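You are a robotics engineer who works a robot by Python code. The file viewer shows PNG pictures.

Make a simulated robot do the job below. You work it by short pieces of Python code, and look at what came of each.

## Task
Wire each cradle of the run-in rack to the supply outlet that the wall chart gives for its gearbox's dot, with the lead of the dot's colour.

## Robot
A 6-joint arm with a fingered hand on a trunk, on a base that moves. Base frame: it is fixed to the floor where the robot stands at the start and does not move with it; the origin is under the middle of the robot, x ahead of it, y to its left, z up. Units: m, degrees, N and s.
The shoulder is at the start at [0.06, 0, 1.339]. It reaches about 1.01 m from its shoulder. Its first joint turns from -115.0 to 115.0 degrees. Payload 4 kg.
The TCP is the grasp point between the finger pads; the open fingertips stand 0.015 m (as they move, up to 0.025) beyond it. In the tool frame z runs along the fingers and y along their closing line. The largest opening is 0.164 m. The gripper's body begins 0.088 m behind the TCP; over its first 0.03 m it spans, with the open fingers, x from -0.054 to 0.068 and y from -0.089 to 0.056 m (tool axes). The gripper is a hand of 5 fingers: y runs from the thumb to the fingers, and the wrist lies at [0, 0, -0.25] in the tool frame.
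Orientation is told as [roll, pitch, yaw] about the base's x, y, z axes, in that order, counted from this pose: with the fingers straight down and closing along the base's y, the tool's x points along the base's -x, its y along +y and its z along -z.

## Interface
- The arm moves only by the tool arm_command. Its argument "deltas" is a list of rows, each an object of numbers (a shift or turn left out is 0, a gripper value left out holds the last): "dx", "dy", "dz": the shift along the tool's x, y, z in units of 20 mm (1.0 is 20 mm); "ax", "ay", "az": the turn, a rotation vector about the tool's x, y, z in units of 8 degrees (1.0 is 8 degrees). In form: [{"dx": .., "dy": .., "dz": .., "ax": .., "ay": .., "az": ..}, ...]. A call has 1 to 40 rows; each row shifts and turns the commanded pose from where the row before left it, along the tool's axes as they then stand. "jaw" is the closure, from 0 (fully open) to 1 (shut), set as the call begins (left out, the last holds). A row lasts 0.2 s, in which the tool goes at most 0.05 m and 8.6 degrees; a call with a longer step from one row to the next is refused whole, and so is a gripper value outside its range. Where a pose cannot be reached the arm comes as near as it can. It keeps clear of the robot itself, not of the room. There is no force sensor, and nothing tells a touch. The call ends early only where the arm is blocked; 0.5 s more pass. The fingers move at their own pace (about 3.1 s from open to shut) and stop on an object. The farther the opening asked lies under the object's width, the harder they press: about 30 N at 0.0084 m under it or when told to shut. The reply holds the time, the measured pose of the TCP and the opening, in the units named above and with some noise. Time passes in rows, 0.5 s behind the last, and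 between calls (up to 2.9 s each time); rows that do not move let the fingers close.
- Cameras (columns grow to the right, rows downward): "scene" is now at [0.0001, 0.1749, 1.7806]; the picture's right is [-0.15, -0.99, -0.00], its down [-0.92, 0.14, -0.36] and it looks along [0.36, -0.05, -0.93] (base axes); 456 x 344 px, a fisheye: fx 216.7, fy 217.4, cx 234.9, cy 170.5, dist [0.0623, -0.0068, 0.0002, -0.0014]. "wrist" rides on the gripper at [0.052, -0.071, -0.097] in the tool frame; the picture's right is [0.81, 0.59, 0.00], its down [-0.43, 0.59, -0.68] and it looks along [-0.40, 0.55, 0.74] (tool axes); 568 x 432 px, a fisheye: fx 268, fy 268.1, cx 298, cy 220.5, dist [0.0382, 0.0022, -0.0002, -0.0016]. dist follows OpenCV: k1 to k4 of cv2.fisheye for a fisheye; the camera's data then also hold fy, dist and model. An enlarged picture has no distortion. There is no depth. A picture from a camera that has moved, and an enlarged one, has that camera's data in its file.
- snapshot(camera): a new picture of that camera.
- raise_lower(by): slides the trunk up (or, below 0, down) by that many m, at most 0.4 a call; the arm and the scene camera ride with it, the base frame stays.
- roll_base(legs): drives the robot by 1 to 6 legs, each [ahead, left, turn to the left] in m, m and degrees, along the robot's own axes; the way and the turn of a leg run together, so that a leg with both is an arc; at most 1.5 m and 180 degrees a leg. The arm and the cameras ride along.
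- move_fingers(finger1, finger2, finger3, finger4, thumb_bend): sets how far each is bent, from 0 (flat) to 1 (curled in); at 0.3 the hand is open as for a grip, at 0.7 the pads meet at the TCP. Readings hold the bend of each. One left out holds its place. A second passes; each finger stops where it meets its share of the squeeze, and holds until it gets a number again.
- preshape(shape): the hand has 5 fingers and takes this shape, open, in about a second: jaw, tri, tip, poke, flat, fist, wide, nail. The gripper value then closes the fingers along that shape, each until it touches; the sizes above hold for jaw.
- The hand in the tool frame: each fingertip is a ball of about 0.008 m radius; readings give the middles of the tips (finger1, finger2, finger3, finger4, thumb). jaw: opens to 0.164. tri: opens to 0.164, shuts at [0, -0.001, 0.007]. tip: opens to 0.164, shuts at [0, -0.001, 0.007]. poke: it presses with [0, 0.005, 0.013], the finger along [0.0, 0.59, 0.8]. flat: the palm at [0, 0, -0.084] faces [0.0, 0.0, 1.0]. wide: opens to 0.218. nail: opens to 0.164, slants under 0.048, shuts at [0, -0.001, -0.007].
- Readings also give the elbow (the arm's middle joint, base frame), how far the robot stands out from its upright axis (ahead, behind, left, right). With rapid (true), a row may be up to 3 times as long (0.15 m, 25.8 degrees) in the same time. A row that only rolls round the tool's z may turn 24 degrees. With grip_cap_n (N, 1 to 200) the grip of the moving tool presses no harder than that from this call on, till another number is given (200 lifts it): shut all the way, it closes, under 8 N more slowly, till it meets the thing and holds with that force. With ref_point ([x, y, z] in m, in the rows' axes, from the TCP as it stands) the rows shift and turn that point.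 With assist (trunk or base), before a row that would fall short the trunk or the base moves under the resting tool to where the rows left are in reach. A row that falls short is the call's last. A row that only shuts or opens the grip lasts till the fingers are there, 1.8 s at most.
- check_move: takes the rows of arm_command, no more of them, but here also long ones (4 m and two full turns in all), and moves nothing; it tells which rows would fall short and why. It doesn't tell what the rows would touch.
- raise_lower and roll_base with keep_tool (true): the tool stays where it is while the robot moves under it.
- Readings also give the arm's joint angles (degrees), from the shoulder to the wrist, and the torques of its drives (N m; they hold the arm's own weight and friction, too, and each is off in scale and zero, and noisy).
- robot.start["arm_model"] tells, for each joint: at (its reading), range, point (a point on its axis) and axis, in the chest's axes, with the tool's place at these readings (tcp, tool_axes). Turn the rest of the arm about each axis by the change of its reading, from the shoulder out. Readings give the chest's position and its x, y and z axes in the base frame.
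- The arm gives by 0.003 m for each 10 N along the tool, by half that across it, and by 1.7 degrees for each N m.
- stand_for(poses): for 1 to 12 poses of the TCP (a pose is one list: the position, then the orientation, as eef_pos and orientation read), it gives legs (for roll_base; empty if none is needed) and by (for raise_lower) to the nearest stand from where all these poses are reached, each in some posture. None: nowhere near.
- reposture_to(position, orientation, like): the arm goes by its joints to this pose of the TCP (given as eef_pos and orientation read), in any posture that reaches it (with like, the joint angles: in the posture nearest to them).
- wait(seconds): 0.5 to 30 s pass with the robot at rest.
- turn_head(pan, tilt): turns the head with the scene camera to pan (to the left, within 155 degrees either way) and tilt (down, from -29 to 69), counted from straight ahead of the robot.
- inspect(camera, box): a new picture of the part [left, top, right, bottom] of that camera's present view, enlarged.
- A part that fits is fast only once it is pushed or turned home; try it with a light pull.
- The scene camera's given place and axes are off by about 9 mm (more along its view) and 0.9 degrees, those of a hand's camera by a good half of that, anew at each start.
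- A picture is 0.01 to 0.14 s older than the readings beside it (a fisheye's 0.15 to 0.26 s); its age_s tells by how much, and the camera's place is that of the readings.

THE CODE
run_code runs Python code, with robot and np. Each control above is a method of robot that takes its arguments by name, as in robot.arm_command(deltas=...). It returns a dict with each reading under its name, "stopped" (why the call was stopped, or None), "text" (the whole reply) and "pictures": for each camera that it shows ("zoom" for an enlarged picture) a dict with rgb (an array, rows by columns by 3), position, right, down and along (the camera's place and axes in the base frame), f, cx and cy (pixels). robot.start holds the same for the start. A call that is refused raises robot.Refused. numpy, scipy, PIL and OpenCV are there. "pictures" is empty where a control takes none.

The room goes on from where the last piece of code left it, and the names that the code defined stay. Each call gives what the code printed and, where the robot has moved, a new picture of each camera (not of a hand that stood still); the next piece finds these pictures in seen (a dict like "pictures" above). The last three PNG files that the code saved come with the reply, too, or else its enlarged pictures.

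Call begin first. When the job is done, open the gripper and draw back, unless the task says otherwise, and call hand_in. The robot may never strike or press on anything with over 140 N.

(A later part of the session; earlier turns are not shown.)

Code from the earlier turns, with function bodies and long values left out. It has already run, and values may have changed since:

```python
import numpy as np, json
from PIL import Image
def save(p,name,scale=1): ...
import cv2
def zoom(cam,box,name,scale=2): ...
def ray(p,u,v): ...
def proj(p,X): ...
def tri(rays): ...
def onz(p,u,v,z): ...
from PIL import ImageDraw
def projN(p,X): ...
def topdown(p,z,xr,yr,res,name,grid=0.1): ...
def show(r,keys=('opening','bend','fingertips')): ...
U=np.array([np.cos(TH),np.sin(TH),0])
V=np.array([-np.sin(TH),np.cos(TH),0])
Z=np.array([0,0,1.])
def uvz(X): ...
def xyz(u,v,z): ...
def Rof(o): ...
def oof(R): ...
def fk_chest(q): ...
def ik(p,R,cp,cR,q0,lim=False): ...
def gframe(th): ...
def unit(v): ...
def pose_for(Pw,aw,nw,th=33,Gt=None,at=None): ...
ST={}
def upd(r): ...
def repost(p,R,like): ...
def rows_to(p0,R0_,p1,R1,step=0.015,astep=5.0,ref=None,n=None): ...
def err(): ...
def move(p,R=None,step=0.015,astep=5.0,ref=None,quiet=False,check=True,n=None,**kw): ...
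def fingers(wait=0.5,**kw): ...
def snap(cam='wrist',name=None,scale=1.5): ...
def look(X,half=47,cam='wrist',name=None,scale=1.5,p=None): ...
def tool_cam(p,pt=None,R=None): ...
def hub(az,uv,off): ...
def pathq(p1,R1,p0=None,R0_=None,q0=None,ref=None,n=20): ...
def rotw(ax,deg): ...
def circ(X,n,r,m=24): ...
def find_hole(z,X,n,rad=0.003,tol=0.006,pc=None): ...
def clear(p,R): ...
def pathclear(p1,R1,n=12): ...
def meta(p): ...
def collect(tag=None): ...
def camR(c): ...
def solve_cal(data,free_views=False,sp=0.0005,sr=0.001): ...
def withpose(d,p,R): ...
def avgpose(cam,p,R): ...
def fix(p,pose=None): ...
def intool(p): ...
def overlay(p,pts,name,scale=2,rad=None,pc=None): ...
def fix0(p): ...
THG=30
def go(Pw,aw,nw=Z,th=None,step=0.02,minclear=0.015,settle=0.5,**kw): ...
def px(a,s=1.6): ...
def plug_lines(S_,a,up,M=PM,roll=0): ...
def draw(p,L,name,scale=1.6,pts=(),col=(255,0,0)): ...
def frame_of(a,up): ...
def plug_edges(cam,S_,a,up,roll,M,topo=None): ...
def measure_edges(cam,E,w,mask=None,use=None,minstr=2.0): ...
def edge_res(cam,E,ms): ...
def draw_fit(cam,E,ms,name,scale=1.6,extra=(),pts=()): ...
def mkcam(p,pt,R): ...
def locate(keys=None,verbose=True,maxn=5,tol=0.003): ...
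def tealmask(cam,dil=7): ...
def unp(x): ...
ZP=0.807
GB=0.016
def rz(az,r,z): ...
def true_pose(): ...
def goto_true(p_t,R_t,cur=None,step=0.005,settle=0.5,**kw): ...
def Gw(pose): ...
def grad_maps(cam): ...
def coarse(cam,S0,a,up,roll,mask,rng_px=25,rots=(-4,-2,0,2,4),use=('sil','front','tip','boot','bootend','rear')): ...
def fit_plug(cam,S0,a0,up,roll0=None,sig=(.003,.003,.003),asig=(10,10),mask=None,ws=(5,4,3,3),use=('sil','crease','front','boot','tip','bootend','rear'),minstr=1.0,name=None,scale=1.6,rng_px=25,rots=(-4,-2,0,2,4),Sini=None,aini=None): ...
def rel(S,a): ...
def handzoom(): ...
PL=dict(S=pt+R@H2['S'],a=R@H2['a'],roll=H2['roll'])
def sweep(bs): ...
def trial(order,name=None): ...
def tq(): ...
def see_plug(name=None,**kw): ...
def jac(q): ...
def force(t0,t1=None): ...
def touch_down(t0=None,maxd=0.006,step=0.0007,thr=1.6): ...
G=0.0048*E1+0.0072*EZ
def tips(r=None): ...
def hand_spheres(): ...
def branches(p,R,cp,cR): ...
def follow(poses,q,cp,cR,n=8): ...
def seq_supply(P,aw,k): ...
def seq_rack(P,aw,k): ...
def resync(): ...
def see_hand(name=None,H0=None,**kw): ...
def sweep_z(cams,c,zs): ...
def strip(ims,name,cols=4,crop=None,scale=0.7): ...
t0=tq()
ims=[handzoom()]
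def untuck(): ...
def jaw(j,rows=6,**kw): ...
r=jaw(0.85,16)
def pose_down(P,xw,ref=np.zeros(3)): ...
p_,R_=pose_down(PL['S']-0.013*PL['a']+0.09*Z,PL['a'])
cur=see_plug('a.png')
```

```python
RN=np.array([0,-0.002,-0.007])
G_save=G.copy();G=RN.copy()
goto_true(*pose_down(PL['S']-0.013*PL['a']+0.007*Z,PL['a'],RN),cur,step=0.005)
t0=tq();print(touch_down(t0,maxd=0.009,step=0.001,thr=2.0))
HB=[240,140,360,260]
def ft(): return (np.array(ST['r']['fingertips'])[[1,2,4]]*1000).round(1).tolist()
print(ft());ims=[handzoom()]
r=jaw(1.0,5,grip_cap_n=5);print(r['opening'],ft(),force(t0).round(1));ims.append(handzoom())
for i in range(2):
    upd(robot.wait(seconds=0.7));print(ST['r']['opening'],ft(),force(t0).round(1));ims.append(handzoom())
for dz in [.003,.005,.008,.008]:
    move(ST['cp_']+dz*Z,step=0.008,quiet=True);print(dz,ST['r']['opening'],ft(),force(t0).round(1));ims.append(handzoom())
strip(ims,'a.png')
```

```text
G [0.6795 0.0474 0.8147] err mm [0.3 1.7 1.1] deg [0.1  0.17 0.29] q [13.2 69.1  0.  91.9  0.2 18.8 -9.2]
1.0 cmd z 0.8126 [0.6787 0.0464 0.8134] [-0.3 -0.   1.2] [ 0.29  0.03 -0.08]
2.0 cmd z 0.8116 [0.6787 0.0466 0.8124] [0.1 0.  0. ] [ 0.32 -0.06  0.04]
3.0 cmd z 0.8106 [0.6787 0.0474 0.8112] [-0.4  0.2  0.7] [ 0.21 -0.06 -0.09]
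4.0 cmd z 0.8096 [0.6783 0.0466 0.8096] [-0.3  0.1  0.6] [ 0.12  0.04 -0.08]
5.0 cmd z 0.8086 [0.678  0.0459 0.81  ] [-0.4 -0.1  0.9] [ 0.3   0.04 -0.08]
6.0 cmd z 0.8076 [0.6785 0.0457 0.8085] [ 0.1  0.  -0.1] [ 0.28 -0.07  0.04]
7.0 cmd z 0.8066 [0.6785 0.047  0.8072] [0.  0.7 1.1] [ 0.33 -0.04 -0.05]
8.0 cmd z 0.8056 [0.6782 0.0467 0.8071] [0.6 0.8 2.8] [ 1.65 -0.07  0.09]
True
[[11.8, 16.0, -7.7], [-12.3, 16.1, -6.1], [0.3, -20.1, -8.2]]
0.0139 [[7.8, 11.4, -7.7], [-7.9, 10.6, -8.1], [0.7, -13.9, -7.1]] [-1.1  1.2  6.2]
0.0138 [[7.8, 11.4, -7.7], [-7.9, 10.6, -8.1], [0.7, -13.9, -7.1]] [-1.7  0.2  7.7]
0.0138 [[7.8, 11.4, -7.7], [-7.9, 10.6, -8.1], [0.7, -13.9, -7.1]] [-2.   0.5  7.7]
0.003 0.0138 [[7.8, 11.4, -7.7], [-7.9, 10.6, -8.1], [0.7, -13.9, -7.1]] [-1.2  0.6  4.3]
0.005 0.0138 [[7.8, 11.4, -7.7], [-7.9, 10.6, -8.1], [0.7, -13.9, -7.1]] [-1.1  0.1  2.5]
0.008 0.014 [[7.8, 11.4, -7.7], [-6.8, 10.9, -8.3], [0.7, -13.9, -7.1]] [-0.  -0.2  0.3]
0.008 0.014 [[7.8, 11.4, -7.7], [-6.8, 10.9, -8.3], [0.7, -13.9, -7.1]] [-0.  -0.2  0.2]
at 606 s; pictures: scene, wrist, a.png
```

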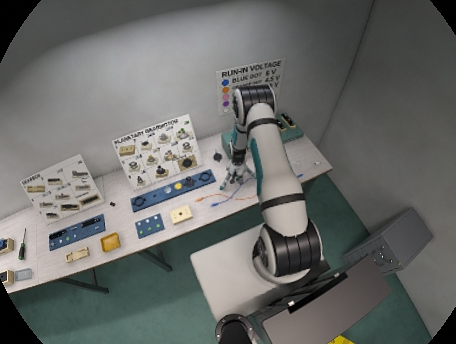

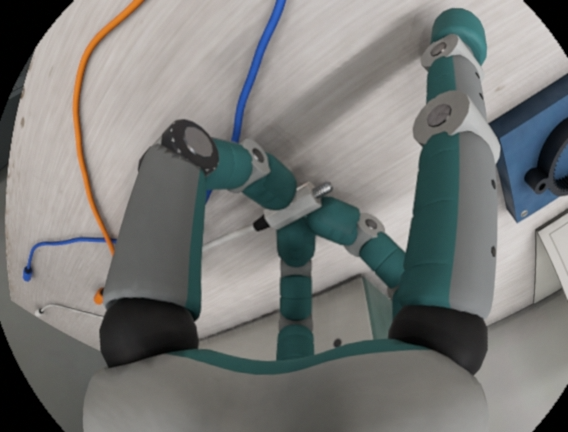

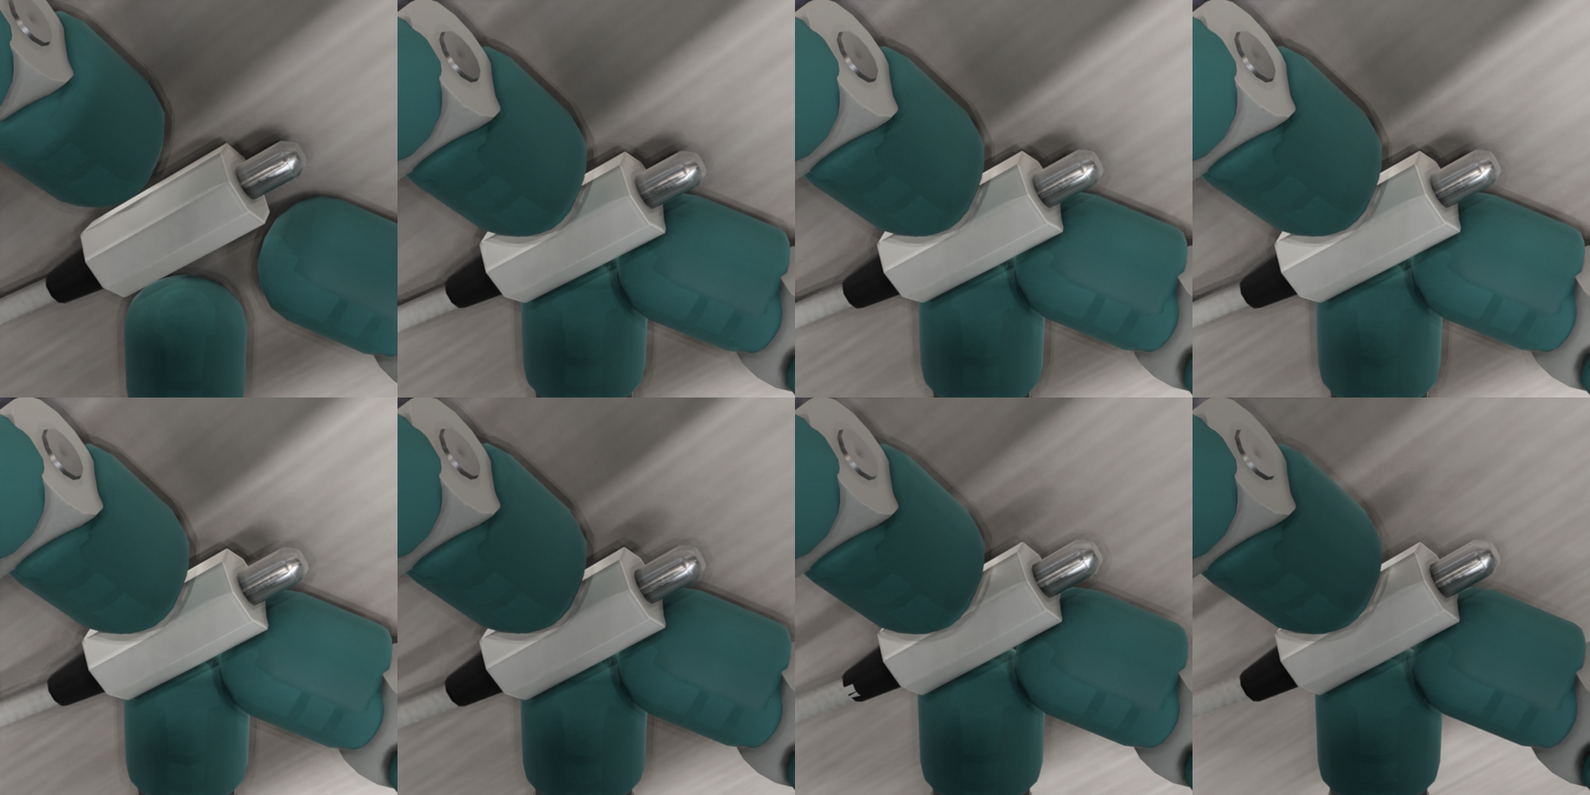

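```python
move(ST['cp_']+0.02*Z,step=0.008);ims=[handzoom()]
for cap in [8,12,18]:
    r=jaw(1.0,5,grip_cap_n=cap);upd(robot.wait(seconds=2));print(cap,ST['r']['opening'],ft(),ST['r']['bend']);ims.append(handzoom())
strip(ims,'a.png')
r=jaw(1.0,3,grip_cap_n=10)
move(ST['cp_']+0.05*Z-0.03*V,step=0.008)
_=look(Gw(true_pose())-0.05*V-0.04*Z,32,'scene','b.png',2)
snap('wrist','c.png',2)
```

```text
G [0.6801 0.0477 0.8489] err mm [ 0.9  2.  -0.7] deg [0.1  0.17 0.29] q [13.2 64.   0.  95.6  0.2 20.3 -9.2]
8 0.0128 [[7.8, 11.4, -7.7], [-8.3, 8.9, -7.8], [0.7, -13.9, -7.1]] [0.2, 0.73, 0.73, 0.2, 0.61]
12 0.0119 [[8.4, 9.8, -7.6], [-6.8, 10.5, -7.3], [-0.2, -13.1, -8.9]] [0.2, 0.73, 0.74, 0.2, 0.61]
18 0.0114 [[6.4, 10.1, -7.6], [-6.8, 10.5, -7.3], [-0.2, -13.1, -8.9]] [0.2, 0.73, 0.74, 0.2, 0.62]
G [0.6778 0.0171 0.9   ] err mm [-1.4  1.4  0.4] deg [0.2  0.13 0.29] q [ 16.5  57.2   0.   98.6   0.3  24.  -12.5]
at 619 s; pictures: scene, wrist, a.png, b.png, c.png
```

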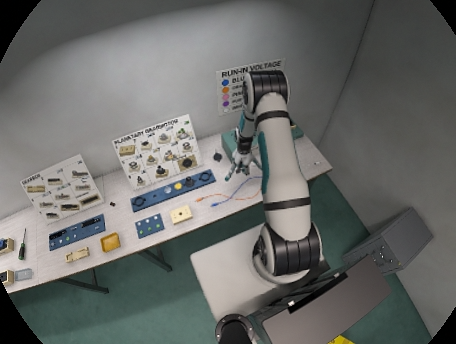

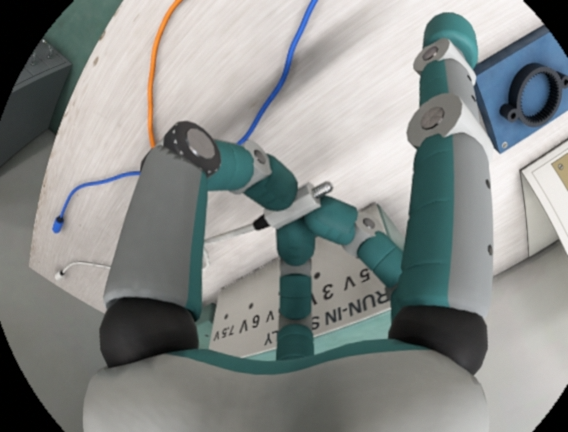

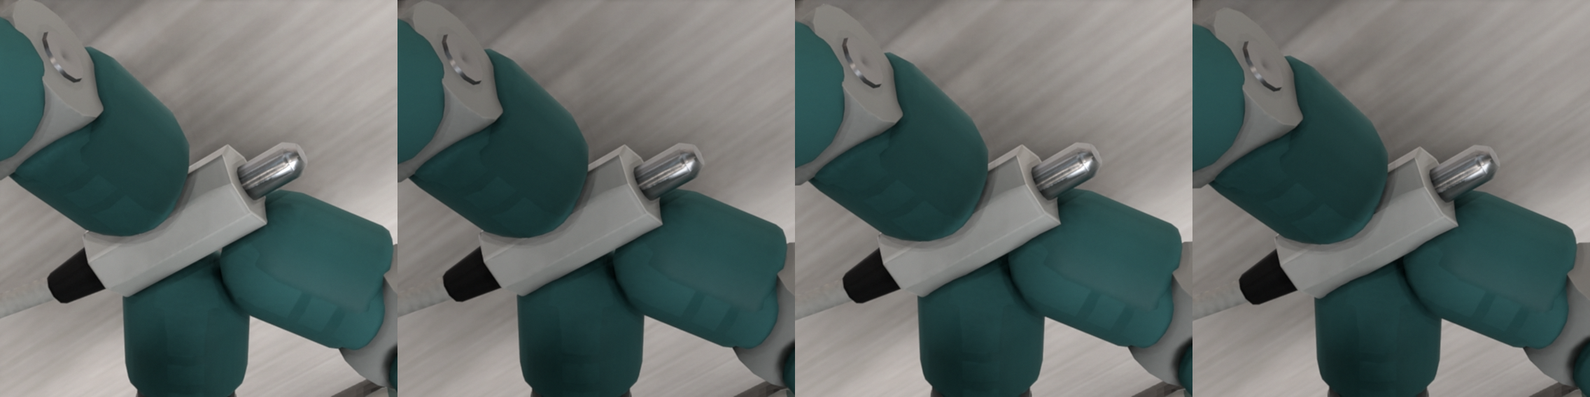

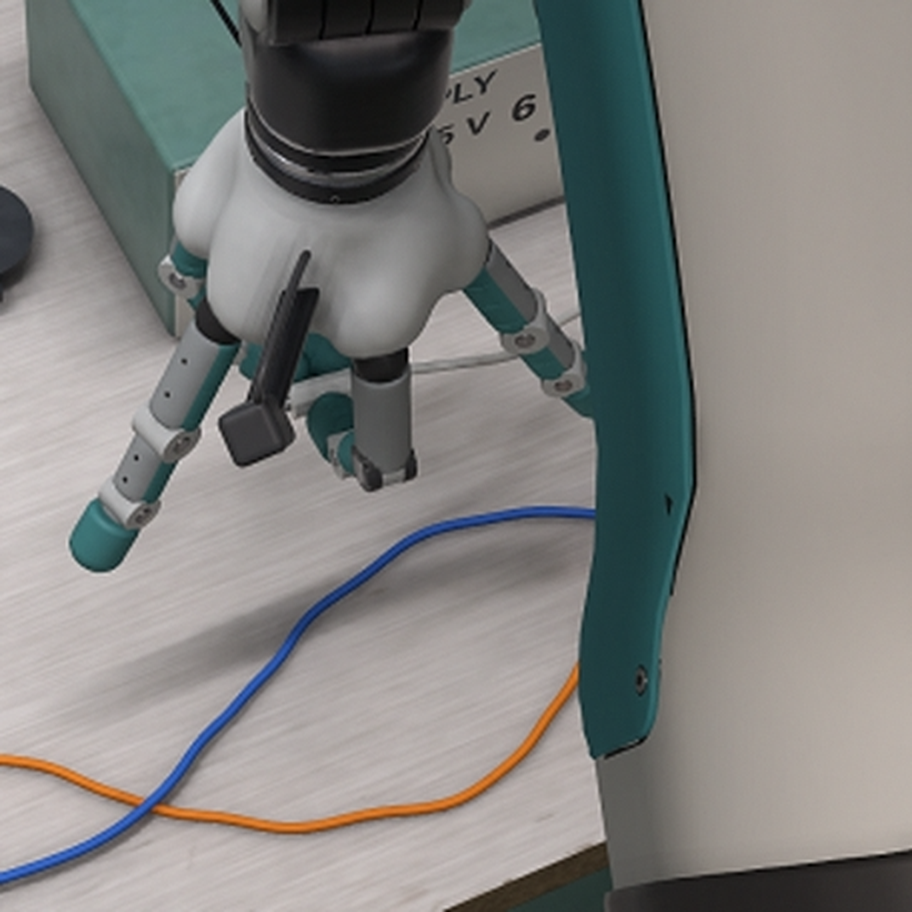

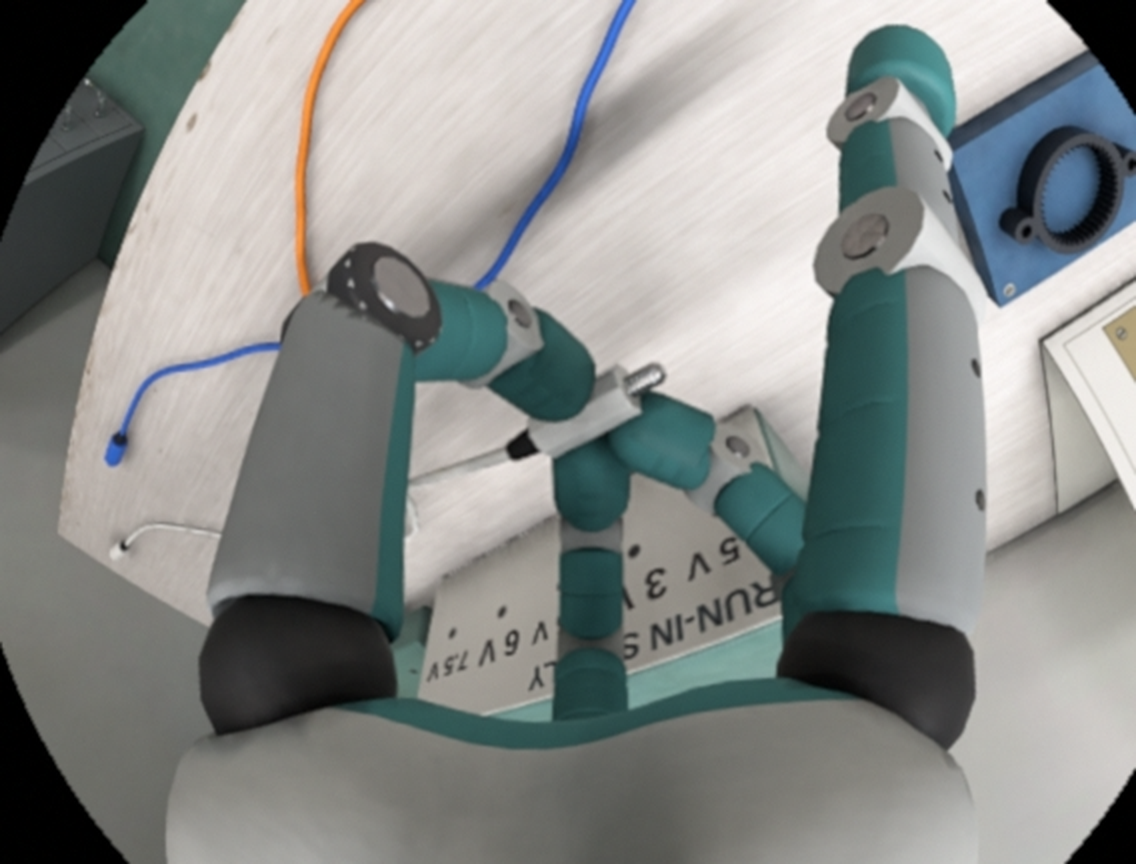

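```python
move(ST['cp_']-0.066*Z+0.03*V,step=0.008)
r=jaw(1.0,3,grip_cap_n=6)
HB=[215,125,375,285];ims=[handzoom()]
def fa(): return (np.array(ST['r']['fingertips'])*1000).round(0).astype(int).tolist()
for b in [0.5,0.57,0.61,0.64,0.66,0.68,0.70]:
    r=fingers(finger4=b,wait=(3 if b==0.5 else 0.6));print(b,r['bend'],fa());ims.append(handzoom())
strip(ims,'a.png')
```

```text
G [0.6777 0.0484 0.8338] err mm [-1.5  2.7  0.2] deg [0.1  0.17 0.29] q [13.1 66.3  0.  94.1  0.2 19.4 -9.1]
0.5 [0.2, 0.73, 0.73, 0.29, 0.61] [[95, -31, 2], [7, 10, -8], [-8, 10, -8], [-86, -28, 7], [0, -14, -8]]
0.57 [0.21, 0.73, 0.73, 0.35, 0.61] [[95, -31, 2], [7, 10, -8], [-8, 10, -8], [-75, -24, 11], [0, -14, -8]]
0.61 [0.21, 0.73, 0.73, 0.4, 0.61] [[95, -31, 2], [7, 10, -8], [-8, 10, -8], [-64, -21, 14], [0, -14, -8]]
0.64 [0.21, 0.73, 0.73, 0.45, 0.61] [[95, -31, 2], [7, 10, -8], [-8, 10, -8], [-53, -17, 14], [0, -14, -8]]
0.66 [0.21, 0.73, 0.73, 0.5, 0.61] [[95, -31, 2], [7, 10, -8], [-8, 10, -8], [-44, -14, 15], [0, -14, -8]]
0.68 [0.21, 0.73, 0.73, 0.55, 0.6] [[95, -31, 2], [8, 11, -7], [-8, 10, -8], [-33, -10, 12], [0, -13, -9]]
0.7 [0.21, 0.73, 0.73, 0.58, 0.6] [[95, -31, 2], [8, 11, -7], [-8, 10, -8], [-29, -9, 11], [0, -13, -9]]
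at 636 s; pictures: scene, wrist, a.png
```

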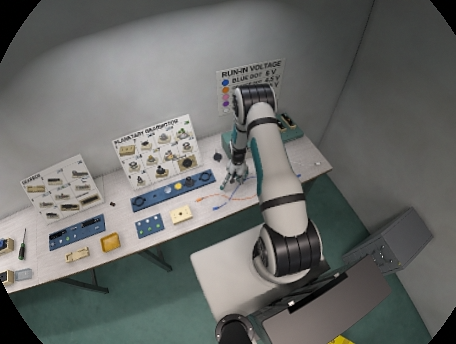

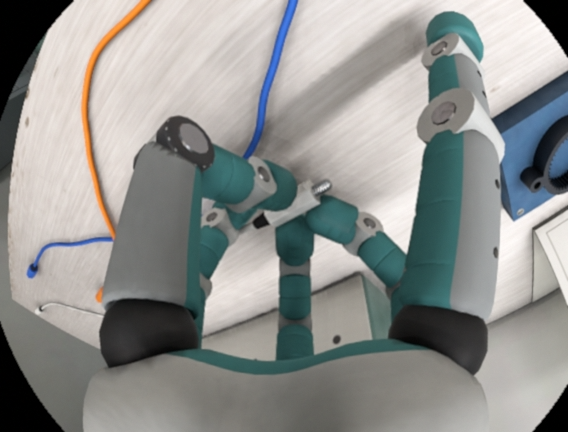

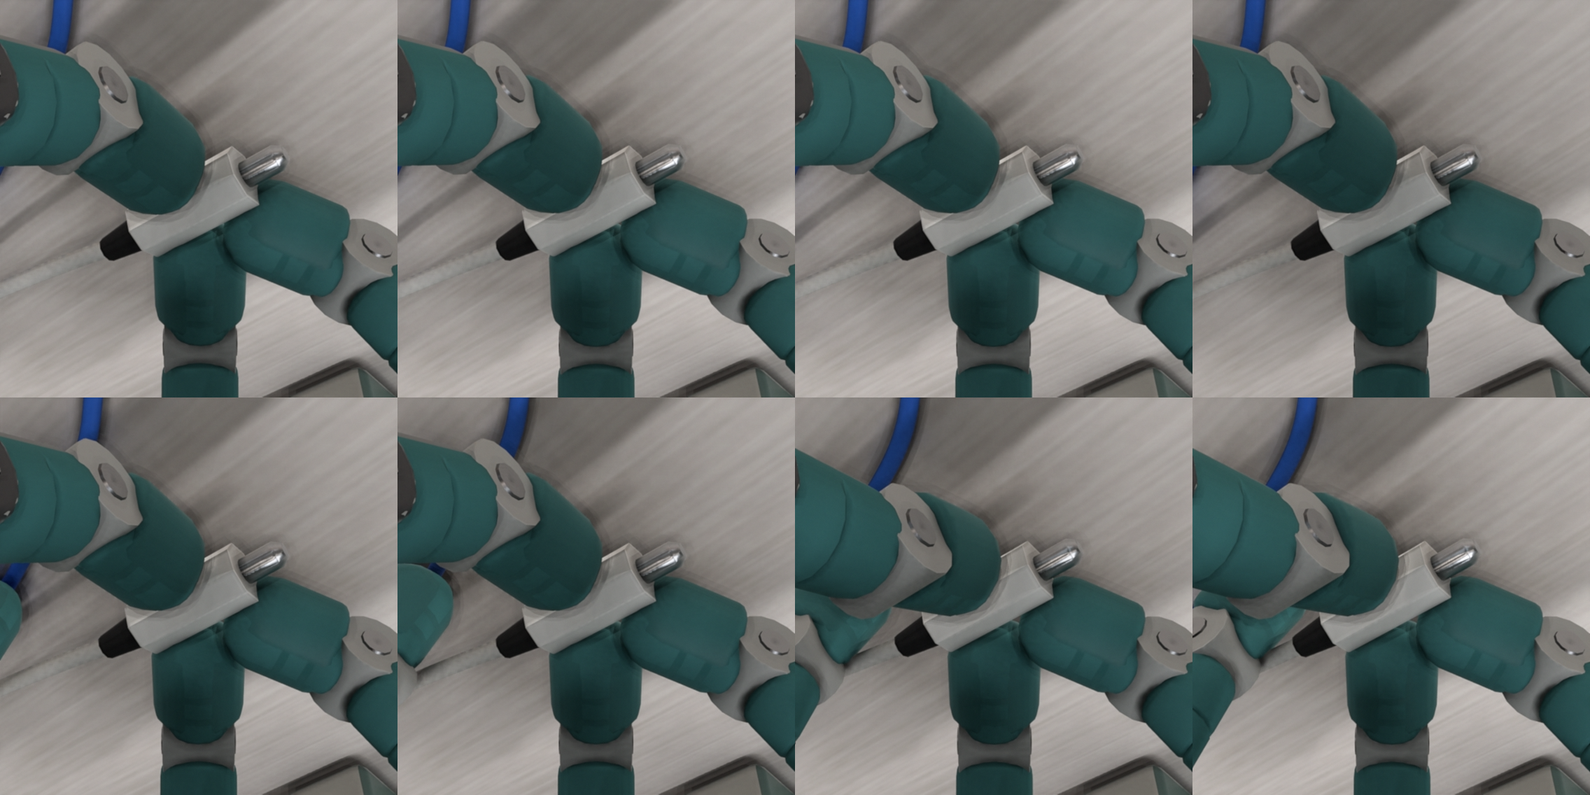

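```python
ims=[]
for i in range(8):
    r=upd(robot.wait(seconds=0.5));print(r['bend'],fa());ims.append(handzoom())
strip(ims,'a.png')
```

```text
[0.21, 0.73, 0.73, 0.58, 0.6] [[95, -31, 2], [8, 11, -7], [-8, 10, -8], [-29, -9, 11], [0, -13, -9]]
[0.21, 0.73, 0.73, 0.58, 0.6] [[95, -31, 2], [8, 11, -7], [-8, 10, -8], [-29, -9, 11], [0, -13, -9]]
[0.21, 0.73, 0.73, 0.58, 0.6] [[95, -31, 2], [8, 11, -7], [-8, 10, -8], [-29, -9, 11], [0, -13, -9]]
[0.21, 0.73, 0.73, 0.58, 0.6] [[95, -31, 2], [8, 11, -7], [-8, 10, -8], [-29, -9, 11], [0, -13, -9]]
[0.21, 0.73, 0.73, 0.58, 0.6] [[95, -31, 2], [8, 11, -7], [-8, 10, -8], [-29, -9, 11], [0, -13, -9]]
[0.21, 0.73, 0.73, 0.58, 0.6] [[95, -31, 2], [8, 11, -7], [-8, 10, -8], [-29, -9, 11], [0, -13, -9]]
[0.21, 0.73, 0.73, 0.58, 0.6] [[95, -31, 2], [8, 11, -7], [-8, 10, -8], [-29, -9, 11], [0, -13, -9]]
[0.21, 0.73, 0.73, 0.58, 0.6] [[95, -31, 2], [8, 11, -7], [-8, 10, -8], [-29, -9, 11], [0, -13, -9]]
at 640 s; pictures: scene, wrist, a.png
```

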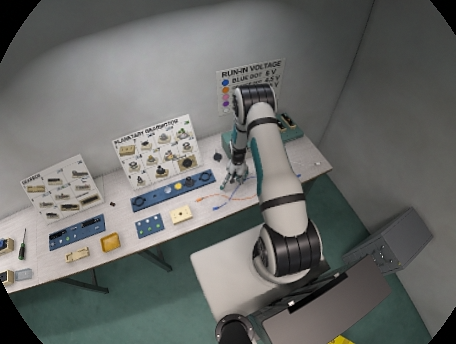

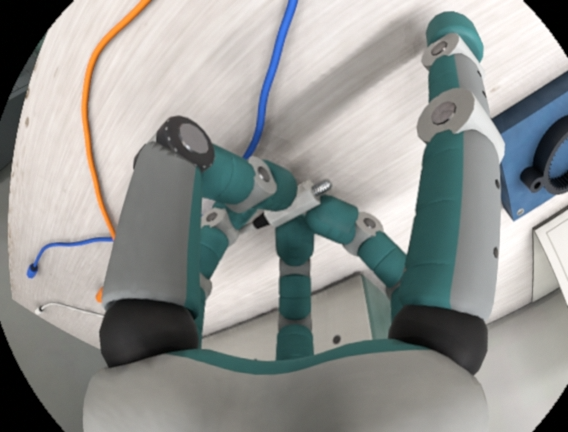

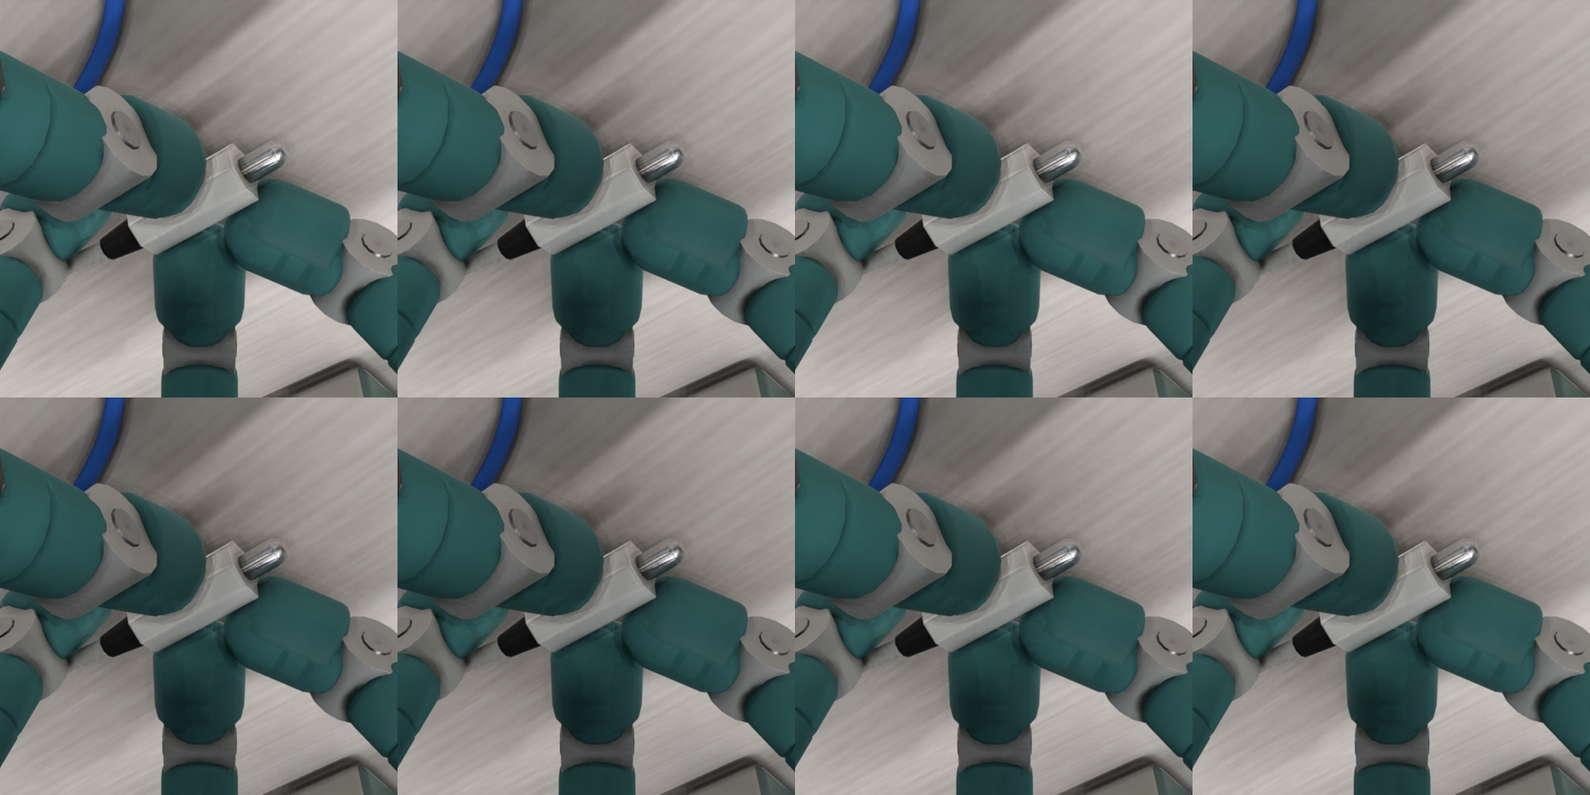

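```python
r=jaw(1.0,8,grip_cap_n=9);upd(robot.wait(seconds=2));print(r['bend'],fa())
move(ST['cp_']+0.05*Z-0.06*U-0.03*V,step=0.01)
def topdown_uv(p,z,ur,vr,res,name,grid=0.05):
    us=np.arange(ur[1],ur[0],-res);vs=np.arange(vr[1],vr[0],-res)
    X=us[:,None,None]*U+vs[None,:,None]*V+z*Z;uv=projN(p,X).astype(np.float32)
    im=Image.fromarray(cv2.remap(np.asarray(p['rgb']).astype(np.uint8),uv[...,0],uv[...,1],cv2.INTER_CUBIC));d=ImageDraw.Draw(im)
    for u in np.arange(np.ceil(ur[0]/grid)*grid,ur[1],grid):
        r_=(ur[1]-u)/res;d.text((4,r_-5),'%.2f'%u,fill=(255,0,0))
        for v in np.arange(np.ceil(vr[0]/grid)*grid,vr[1],grid):
            c=(vr[1]-v)/res;d.line([(c-3,r_),(c+3,r_)],fill=(255,0,0));d.line([(c,r_-3),(c,r_+3)],fill=(255,0,0))
    for v in np.arange(np.ceil(vr[0]/grid)*grid,vr[1],grid): d.text(((vr[1]-v)/res-10,2),'%.2f'%v,fill=(255,0,0))
    im.save(name)
ZT=0.8012
pc=fix(snap());topdown_uv(pc,ZT,(.42,.8),(-.5,.3),0.0006,'a.png')
```

```text
[0.0, 0.74, 0.74, 0.06, 0.53] [[91, -30, 5], [6, -1, -6], [-5, -2, -7], [-89, -29, 5], [0, -26, -9]]
G [0.616  0.0177 0.8831] err mm [-3.2  2.  -0.5] deg [0.1  0.17 0.29] q [ 18.5  55.7   0.  108.7   0.4  15.5 -14.6]
at 647 s; pictures: scene, wrist, a.png
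```

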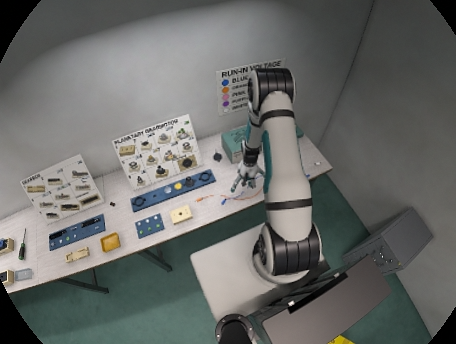

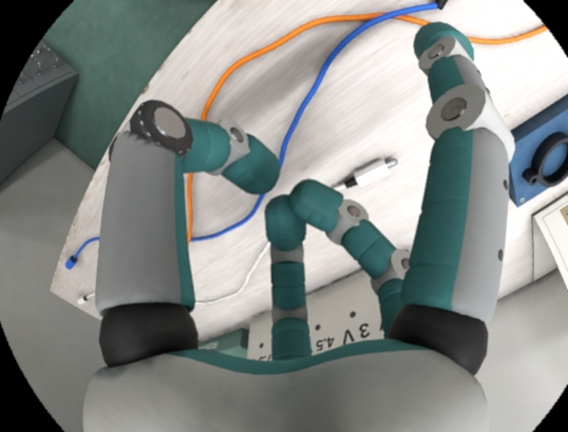

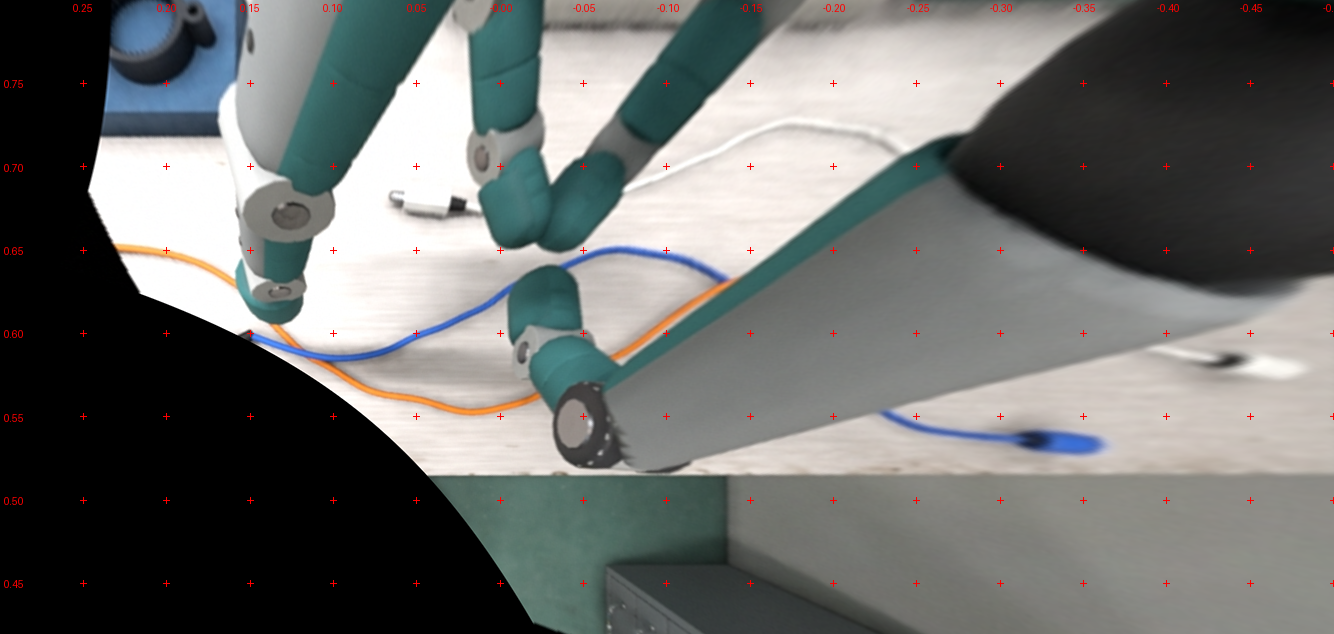

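```python
upd(robot.preshape(shape='nail'));r=jaw(0.85,14,grip_cap_n=200);print(fa())
HB=[240,140,360,260]
def nail_pick(back=0.013,xs=1,cap=5,name='a.png',first=None):
    """xs=+1: pin toward tool +x"""
    p_,R_=pose_down(PL['S']-back*PL['a']+0.035*Z,xs*PL['a'],RN);c=pathq(p_,R_)
    if c['margin']<1 or c['j6']<6: print(c);raise RuntimeError('path')
    move(p_,R_,step=0.012);upd(robot.wait(seconds=0.5))
    PL['roll']=None
    cur=see_plug(name,**(first or dict(rng_px=70,sig=(.006,.0007,.006),rots=(-12,-9,-6,-3,0,3,6,9,12))));return cur
def nail_pick2(cur,back=0.013,xs=1,cap=5,lift=0.03,name='b.png'):
    goto_true(*pose_down(PL['S']-back*PL['a']+0.016*Z,xs*PL['a'],RN),cur,step=0.006,quiet=True)
    cur=see_plug()
    goto_true(*pose_down(PL['S']-back*PL['a']+0.004*Z,xs*PL['a'],RN),cur,step=0.005)
    t0=tq();ok=touch_down(t0,maxd=0.007,step=0.001,thr=1.8);ims=[handzoom()]
    r=jaw(1.0,5,grip_cap_n=cap);upd(robot.wait(seconds=0.5));print(ST['r']['opening'],ft(),force(t0).round(1));ims.append(handzoom())
    move(ST['cp_']+0.016*Z,step=0.008,quiet=True);ims.append(handzoom())
    r=jaw(1.0,3,grip_cap_n=10)
    move(ST['cp_']+(lift-0.016)*Z,step=0.008);print(ST['r']['opening'],ft());ims.append(handzoom());strip(ims,name)
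PL['S']=xyz(.679,.056,ZP);PL['a']=unit(xyz(.13,1,0))
cur=nail_pick()
```

```text
[[111, -36, -9], [12, 16, -7], [-11, 16, -6], [-110, -35, -8], [0, -20, -7]]
G [0.6758 0.045  0.8423] err mm [-1.5  1.9  0.3] deg [ 0.09 -0.05  0.21] q [13.6 64.9  0.  95.4  0.5 19.6 -6.8]
plug [0.6784 0.0577 0.807 ] [0.1222 0.9925 0.0066] score 46.3 73 [ 1.54 -0.12 -0.71] [ 0.4 -0.4]
at 658 s; pictures: scene, wrist, a.png
```

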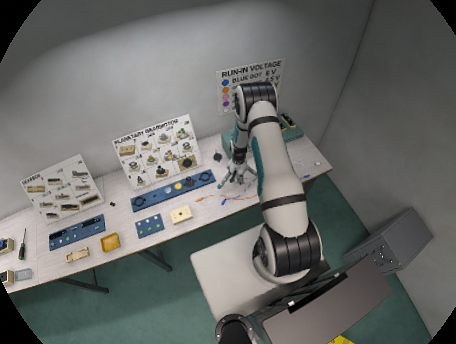

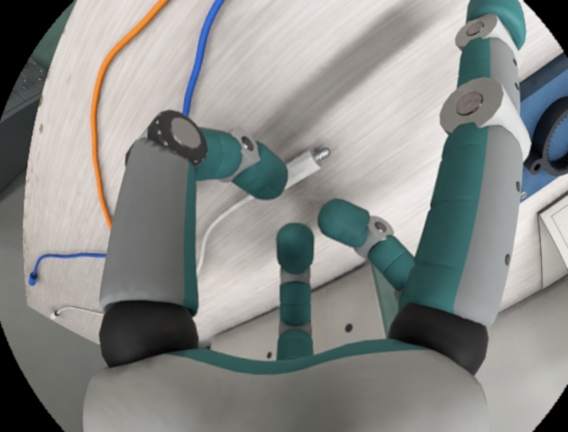

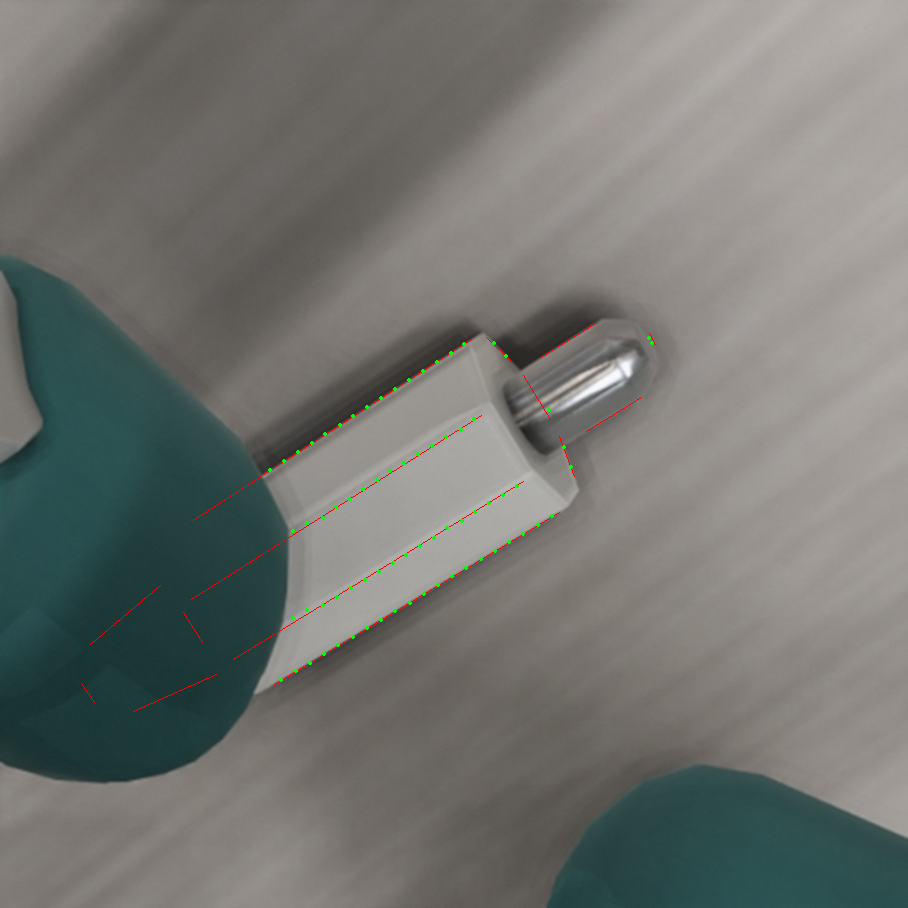

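```python
nail_pick2(cur,lift=0.035)
UE=0.515
def mv_ref(P,R,step=0.012,astep=4,minmargin=1):
    p_=P-R@G;c=pathq(p_,R,ref=G)
    if c['margin']<minmargin or c['j6']<4: print(c);raise RuntimeError('path')
    move(p_,R,step=step,astep=astep,ref=G)
mv_ref(xyz(.63,-.04,.85),pose_down(0*Z,unit(V-U))[1])
mv_ref(xyz(.58,-.095,.845),pose_down(0*Z,-U)[1])
print(ST['r']['opening'],ft());snap('wrist','c.png',1.5)
```

```text
plug [0.6785 0.0579 0.807 ] [0.1212 0.9926 0.0073] score 56.5 91 [ 0.33  0.13 -0.  ] [ 0.4 -0.1]
G [0.6762 0.0448 0.8098] err mm [-3.5  0.8 -1.1] deg [-0.06  0.12 -0.28] q [13.2 69.8  0.  91.5 -1.  18.9 -5. ]
1.0 cmd z 0.8099 [0.6771 0.0448 0.8102] [-0.1 -0.2  0. ] [0.33 0.09 0.02]
2.0 cmd z 0.8089 [0.6769 0.0454 0.8096] [-0.4  0.2  0.7] [ 0.33 -0.08 -0.08]
3.0 cmd z 0.8079 [0.677  0.0454 0.8096] [ 0.1 -0.1 -0.2] [-0.12  0.01  0.02]
4.0 cmd z 0.8069 [0.6775 0.0455 0.8071] [-0.5 -0.2  3.3] [ 1.75  0.08 -0.09]
0.0121 [[7.5, 11.6, -8.3], [-7.6, 10.5, -7.7], [0.0, -14.3, -7.8]] [-1.4  0.8  7.2]
G [0.6776 0.0465 0.8429] err mm [-2.1  2.6  1. ] deg [-0.01  0.21 -0.29] q [13.2 65.   0.  94.9 -1.  20.2 -5. ]
0.0118 [[7.5, 11.6, -8.3], [-7.6, 10.5, -7.7], [-0.2, -13.3, -7.5]]
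G [ 0.628  -0.0381  0.8494] err mm [-2.   1.9 -0.6] deg [-0.09 -0.04  0.2 ] q [ 24.1  62.6   0.   99.9   0.1  17.4 -69.3]
G [ 0.5786 -0.0925  0.845 ] err mm [-1.4  2.5  0. ] deg [ 0.03 -0.22  0.2 ] q [  32.7   62.1    0.   103.2    0.7   14.5 -123.6]
0.0111 [[7.6, 9.4, -8.9], [-6.9, 9.9, -8.1], [0.3, -13.3, -7.9]]
at 674 s; pictures: scene, wrist, b.png, c.png
```

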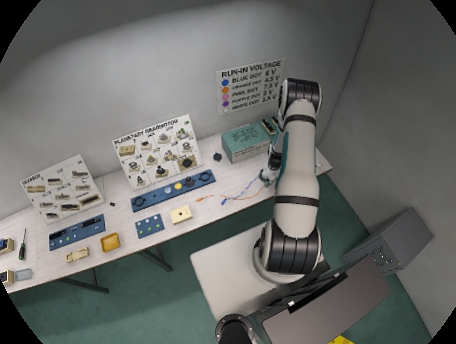

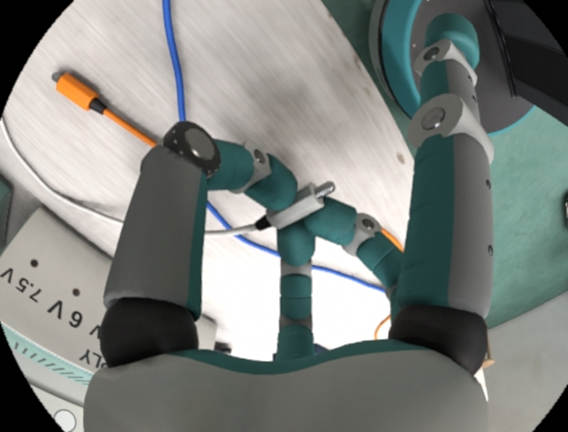

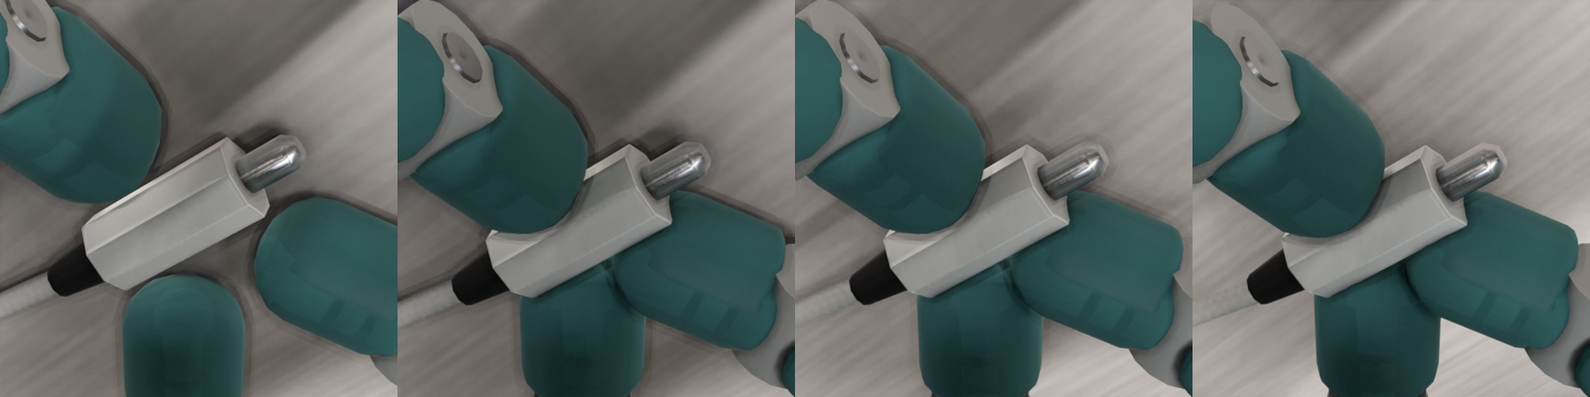

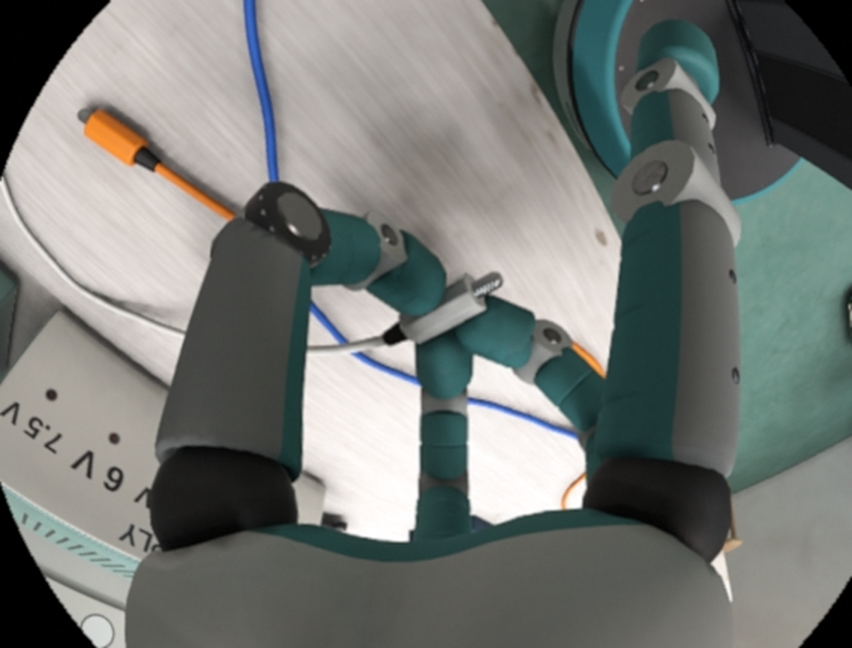

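```python
Rd=pose_down(0*Z,-U)[1]
mv_ref(xyz(UE-0.040,-.10,.83),Rd)
for tl in (8,20):
    Rt=rotw(-V,tl)@Rd;print(tl,uvz(Rt[:,0]),pathq(xyz(UE-0.038,-.10,ZT+0.01)-Rt@G,Rt,ref=G))
mv_ref(xyz(UE-0.038,-.10,ZT+0.024),Rd,step=0.004)
snap('wrist','a.png',1.5)
r=jaw(0.80,8);upd(robot.wait(seconds=1.5))
snap('wrist','b.png',1.5)
```

```text
{'q': array([  41.7915,   61.5361,    0.    ,  114.7074,    1.0907,    3.7128, -132.8172]), 'margin': np.float64(32.29260326076479), 'j6': np.float64(3.7128196884847), 'jump': np.float64(0.7145431538461224)}
Traceback (most recent call last):
  File "code57", line 3, in <module>
    mv_ref(xyz(UE-0.040,-.10,.83),Rd)
    ~~~~~~^^^^^^^^^^^^^^^^^^^^^^^^^^^
  File "code56", line 6, in mv_ref
    if c['margin']<minmargin or c['j6']<4: print(c);raise RuntimeError('path')
                                                    ^^^^^^^^^^^^^^^^^^^^^^^^^^
RuntimeError: path
at 674 s; pictures: none, as the robot has not moved
```

```python
r=upd(robot.raise_lower(by=-0.25,keep_tool=True));print(ST['q'],err(),uvz(ST['cp']),ST['r']['opening'])
mv_ref(xyz(UE-0.040,-.10,.83),Rd)
mv_ref(xyz(UE-0.038,-.10,ZT+0.024),Rd,step=0.004)
snap('wrist','a.png',1.5)
r=jaw(0.80,8);upd(robot.wait(seconds=1.5))
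snap('wrist','b.png',1.5)
```

```text
[  32.7   26.9    0.   115.7    0.2   37.2 -123. ] (array([-0.4963,  2.8733,  0.5   ]), array([-0.0335, -0.0942,  0.1   ])) [0.1219 0.1628 1.0895] 0.0111
G [ 0.4735 -0.0975  0.83  ] err mm [-1.4  2.5  0. ] deg [ 0.03 -0.22  0.1 ] q [  41.6   20.2    0.   130.5    0.4   29.1 -132.1]
G [ 0.4756 -0.098   0.8239] err mm [-1.3  2.  -1.3] deg [-0.07 -0.19  0.1 ] q [  41.5   21.1    0.   130.2    0.3   28.6 -132. ]
at 686 s; pictures: scene, wrist, a.png, b.png
```

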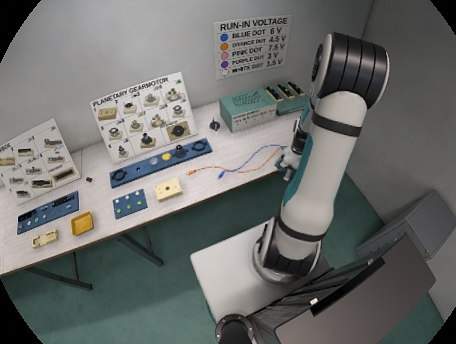

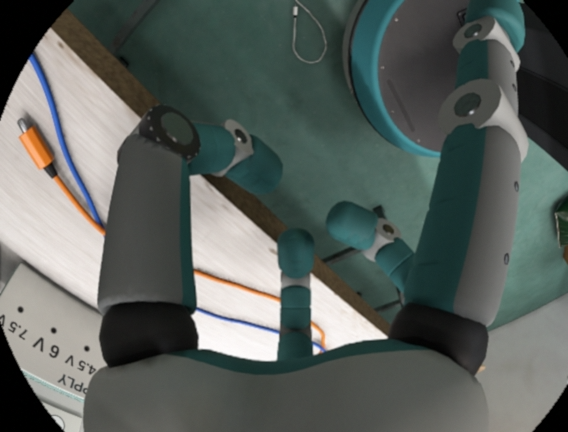

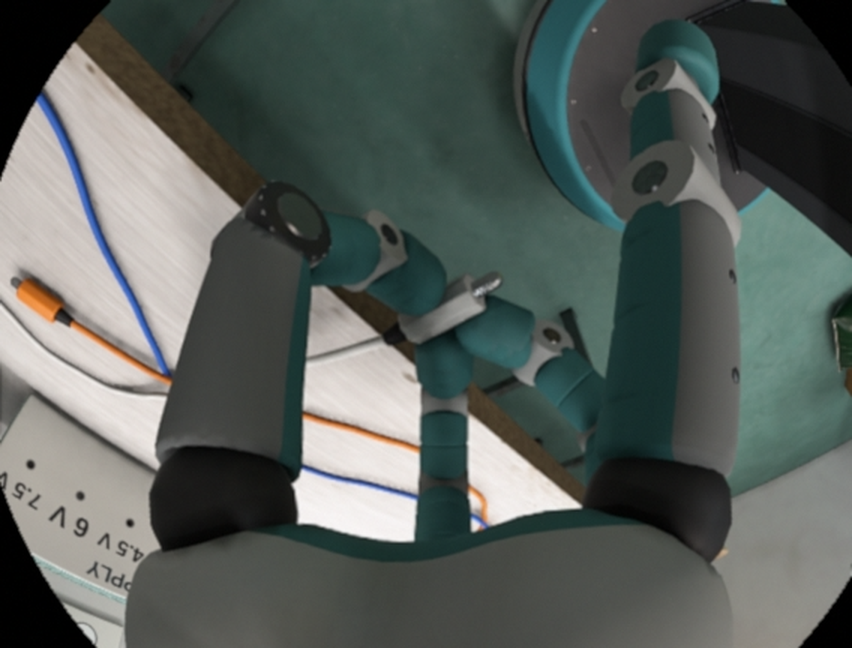

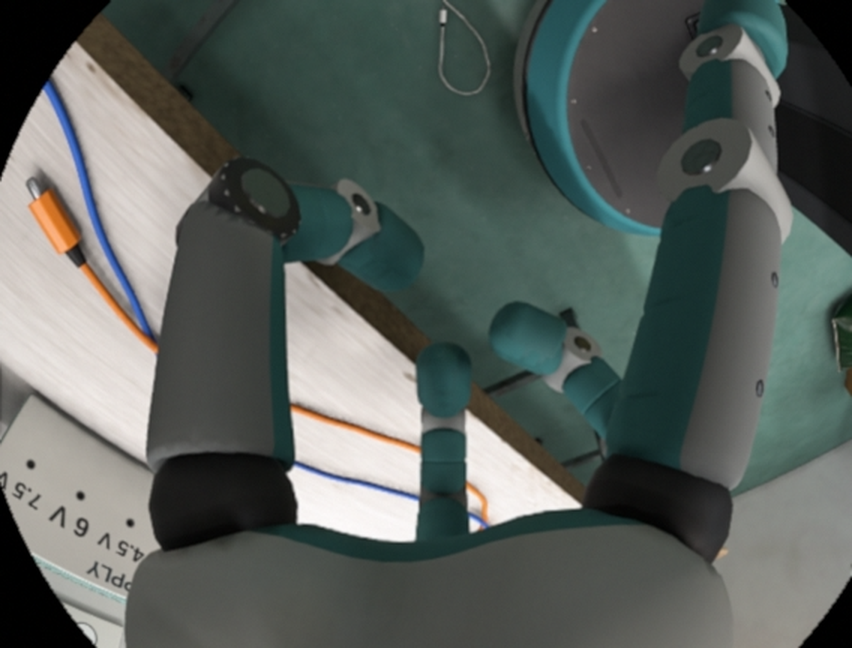

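```python
move(ST['cp_']+0.08*Z-0.04*U-0.1*V,step=0.015);upd(robot.wait(seconds=1))
pc=fix(snap('wrist'));topdown_uv(pc,0.003,(-.1,.9),(-.9,.3),0.0011,'a.png',grid=0.1)
c=proj(pc,xyz(.4,-.35,0));print(c)
zz=fix(look(xyz(.4,-.35,0),70,p=pc,name='b.png',scale=1.6))
move(ST['cp_']+0.12*Z+0.2*U,step=0.02);upd(robot.wait(seconds=1))
pc=fix(snap('wrist'));topdown_uv(pc,ZT,(.42,.9),(-.55,.35),0.0007,'c.png')
```

```text
G [ 0.4364 -0.1976  0.904 ] err mm [-0.6  2.4 -1.2] deg [-0.07 -0.19  0.1 ] q [  54.7   16.3    0.   120.7    0.3   42.9 -145. ]
[279.7004  -1.3569]
G [ 0.6379 -0.1971  1.0237] err mm [ 0.9  2.9 -1.5] deg [ 0.06 -0.13  0.1 ] q [  38.3   26.4    0.    86.2    0.1   67.3 -128.5]
at 694 s; pictures: scene, wrist, a.png, b.png, c.png
```

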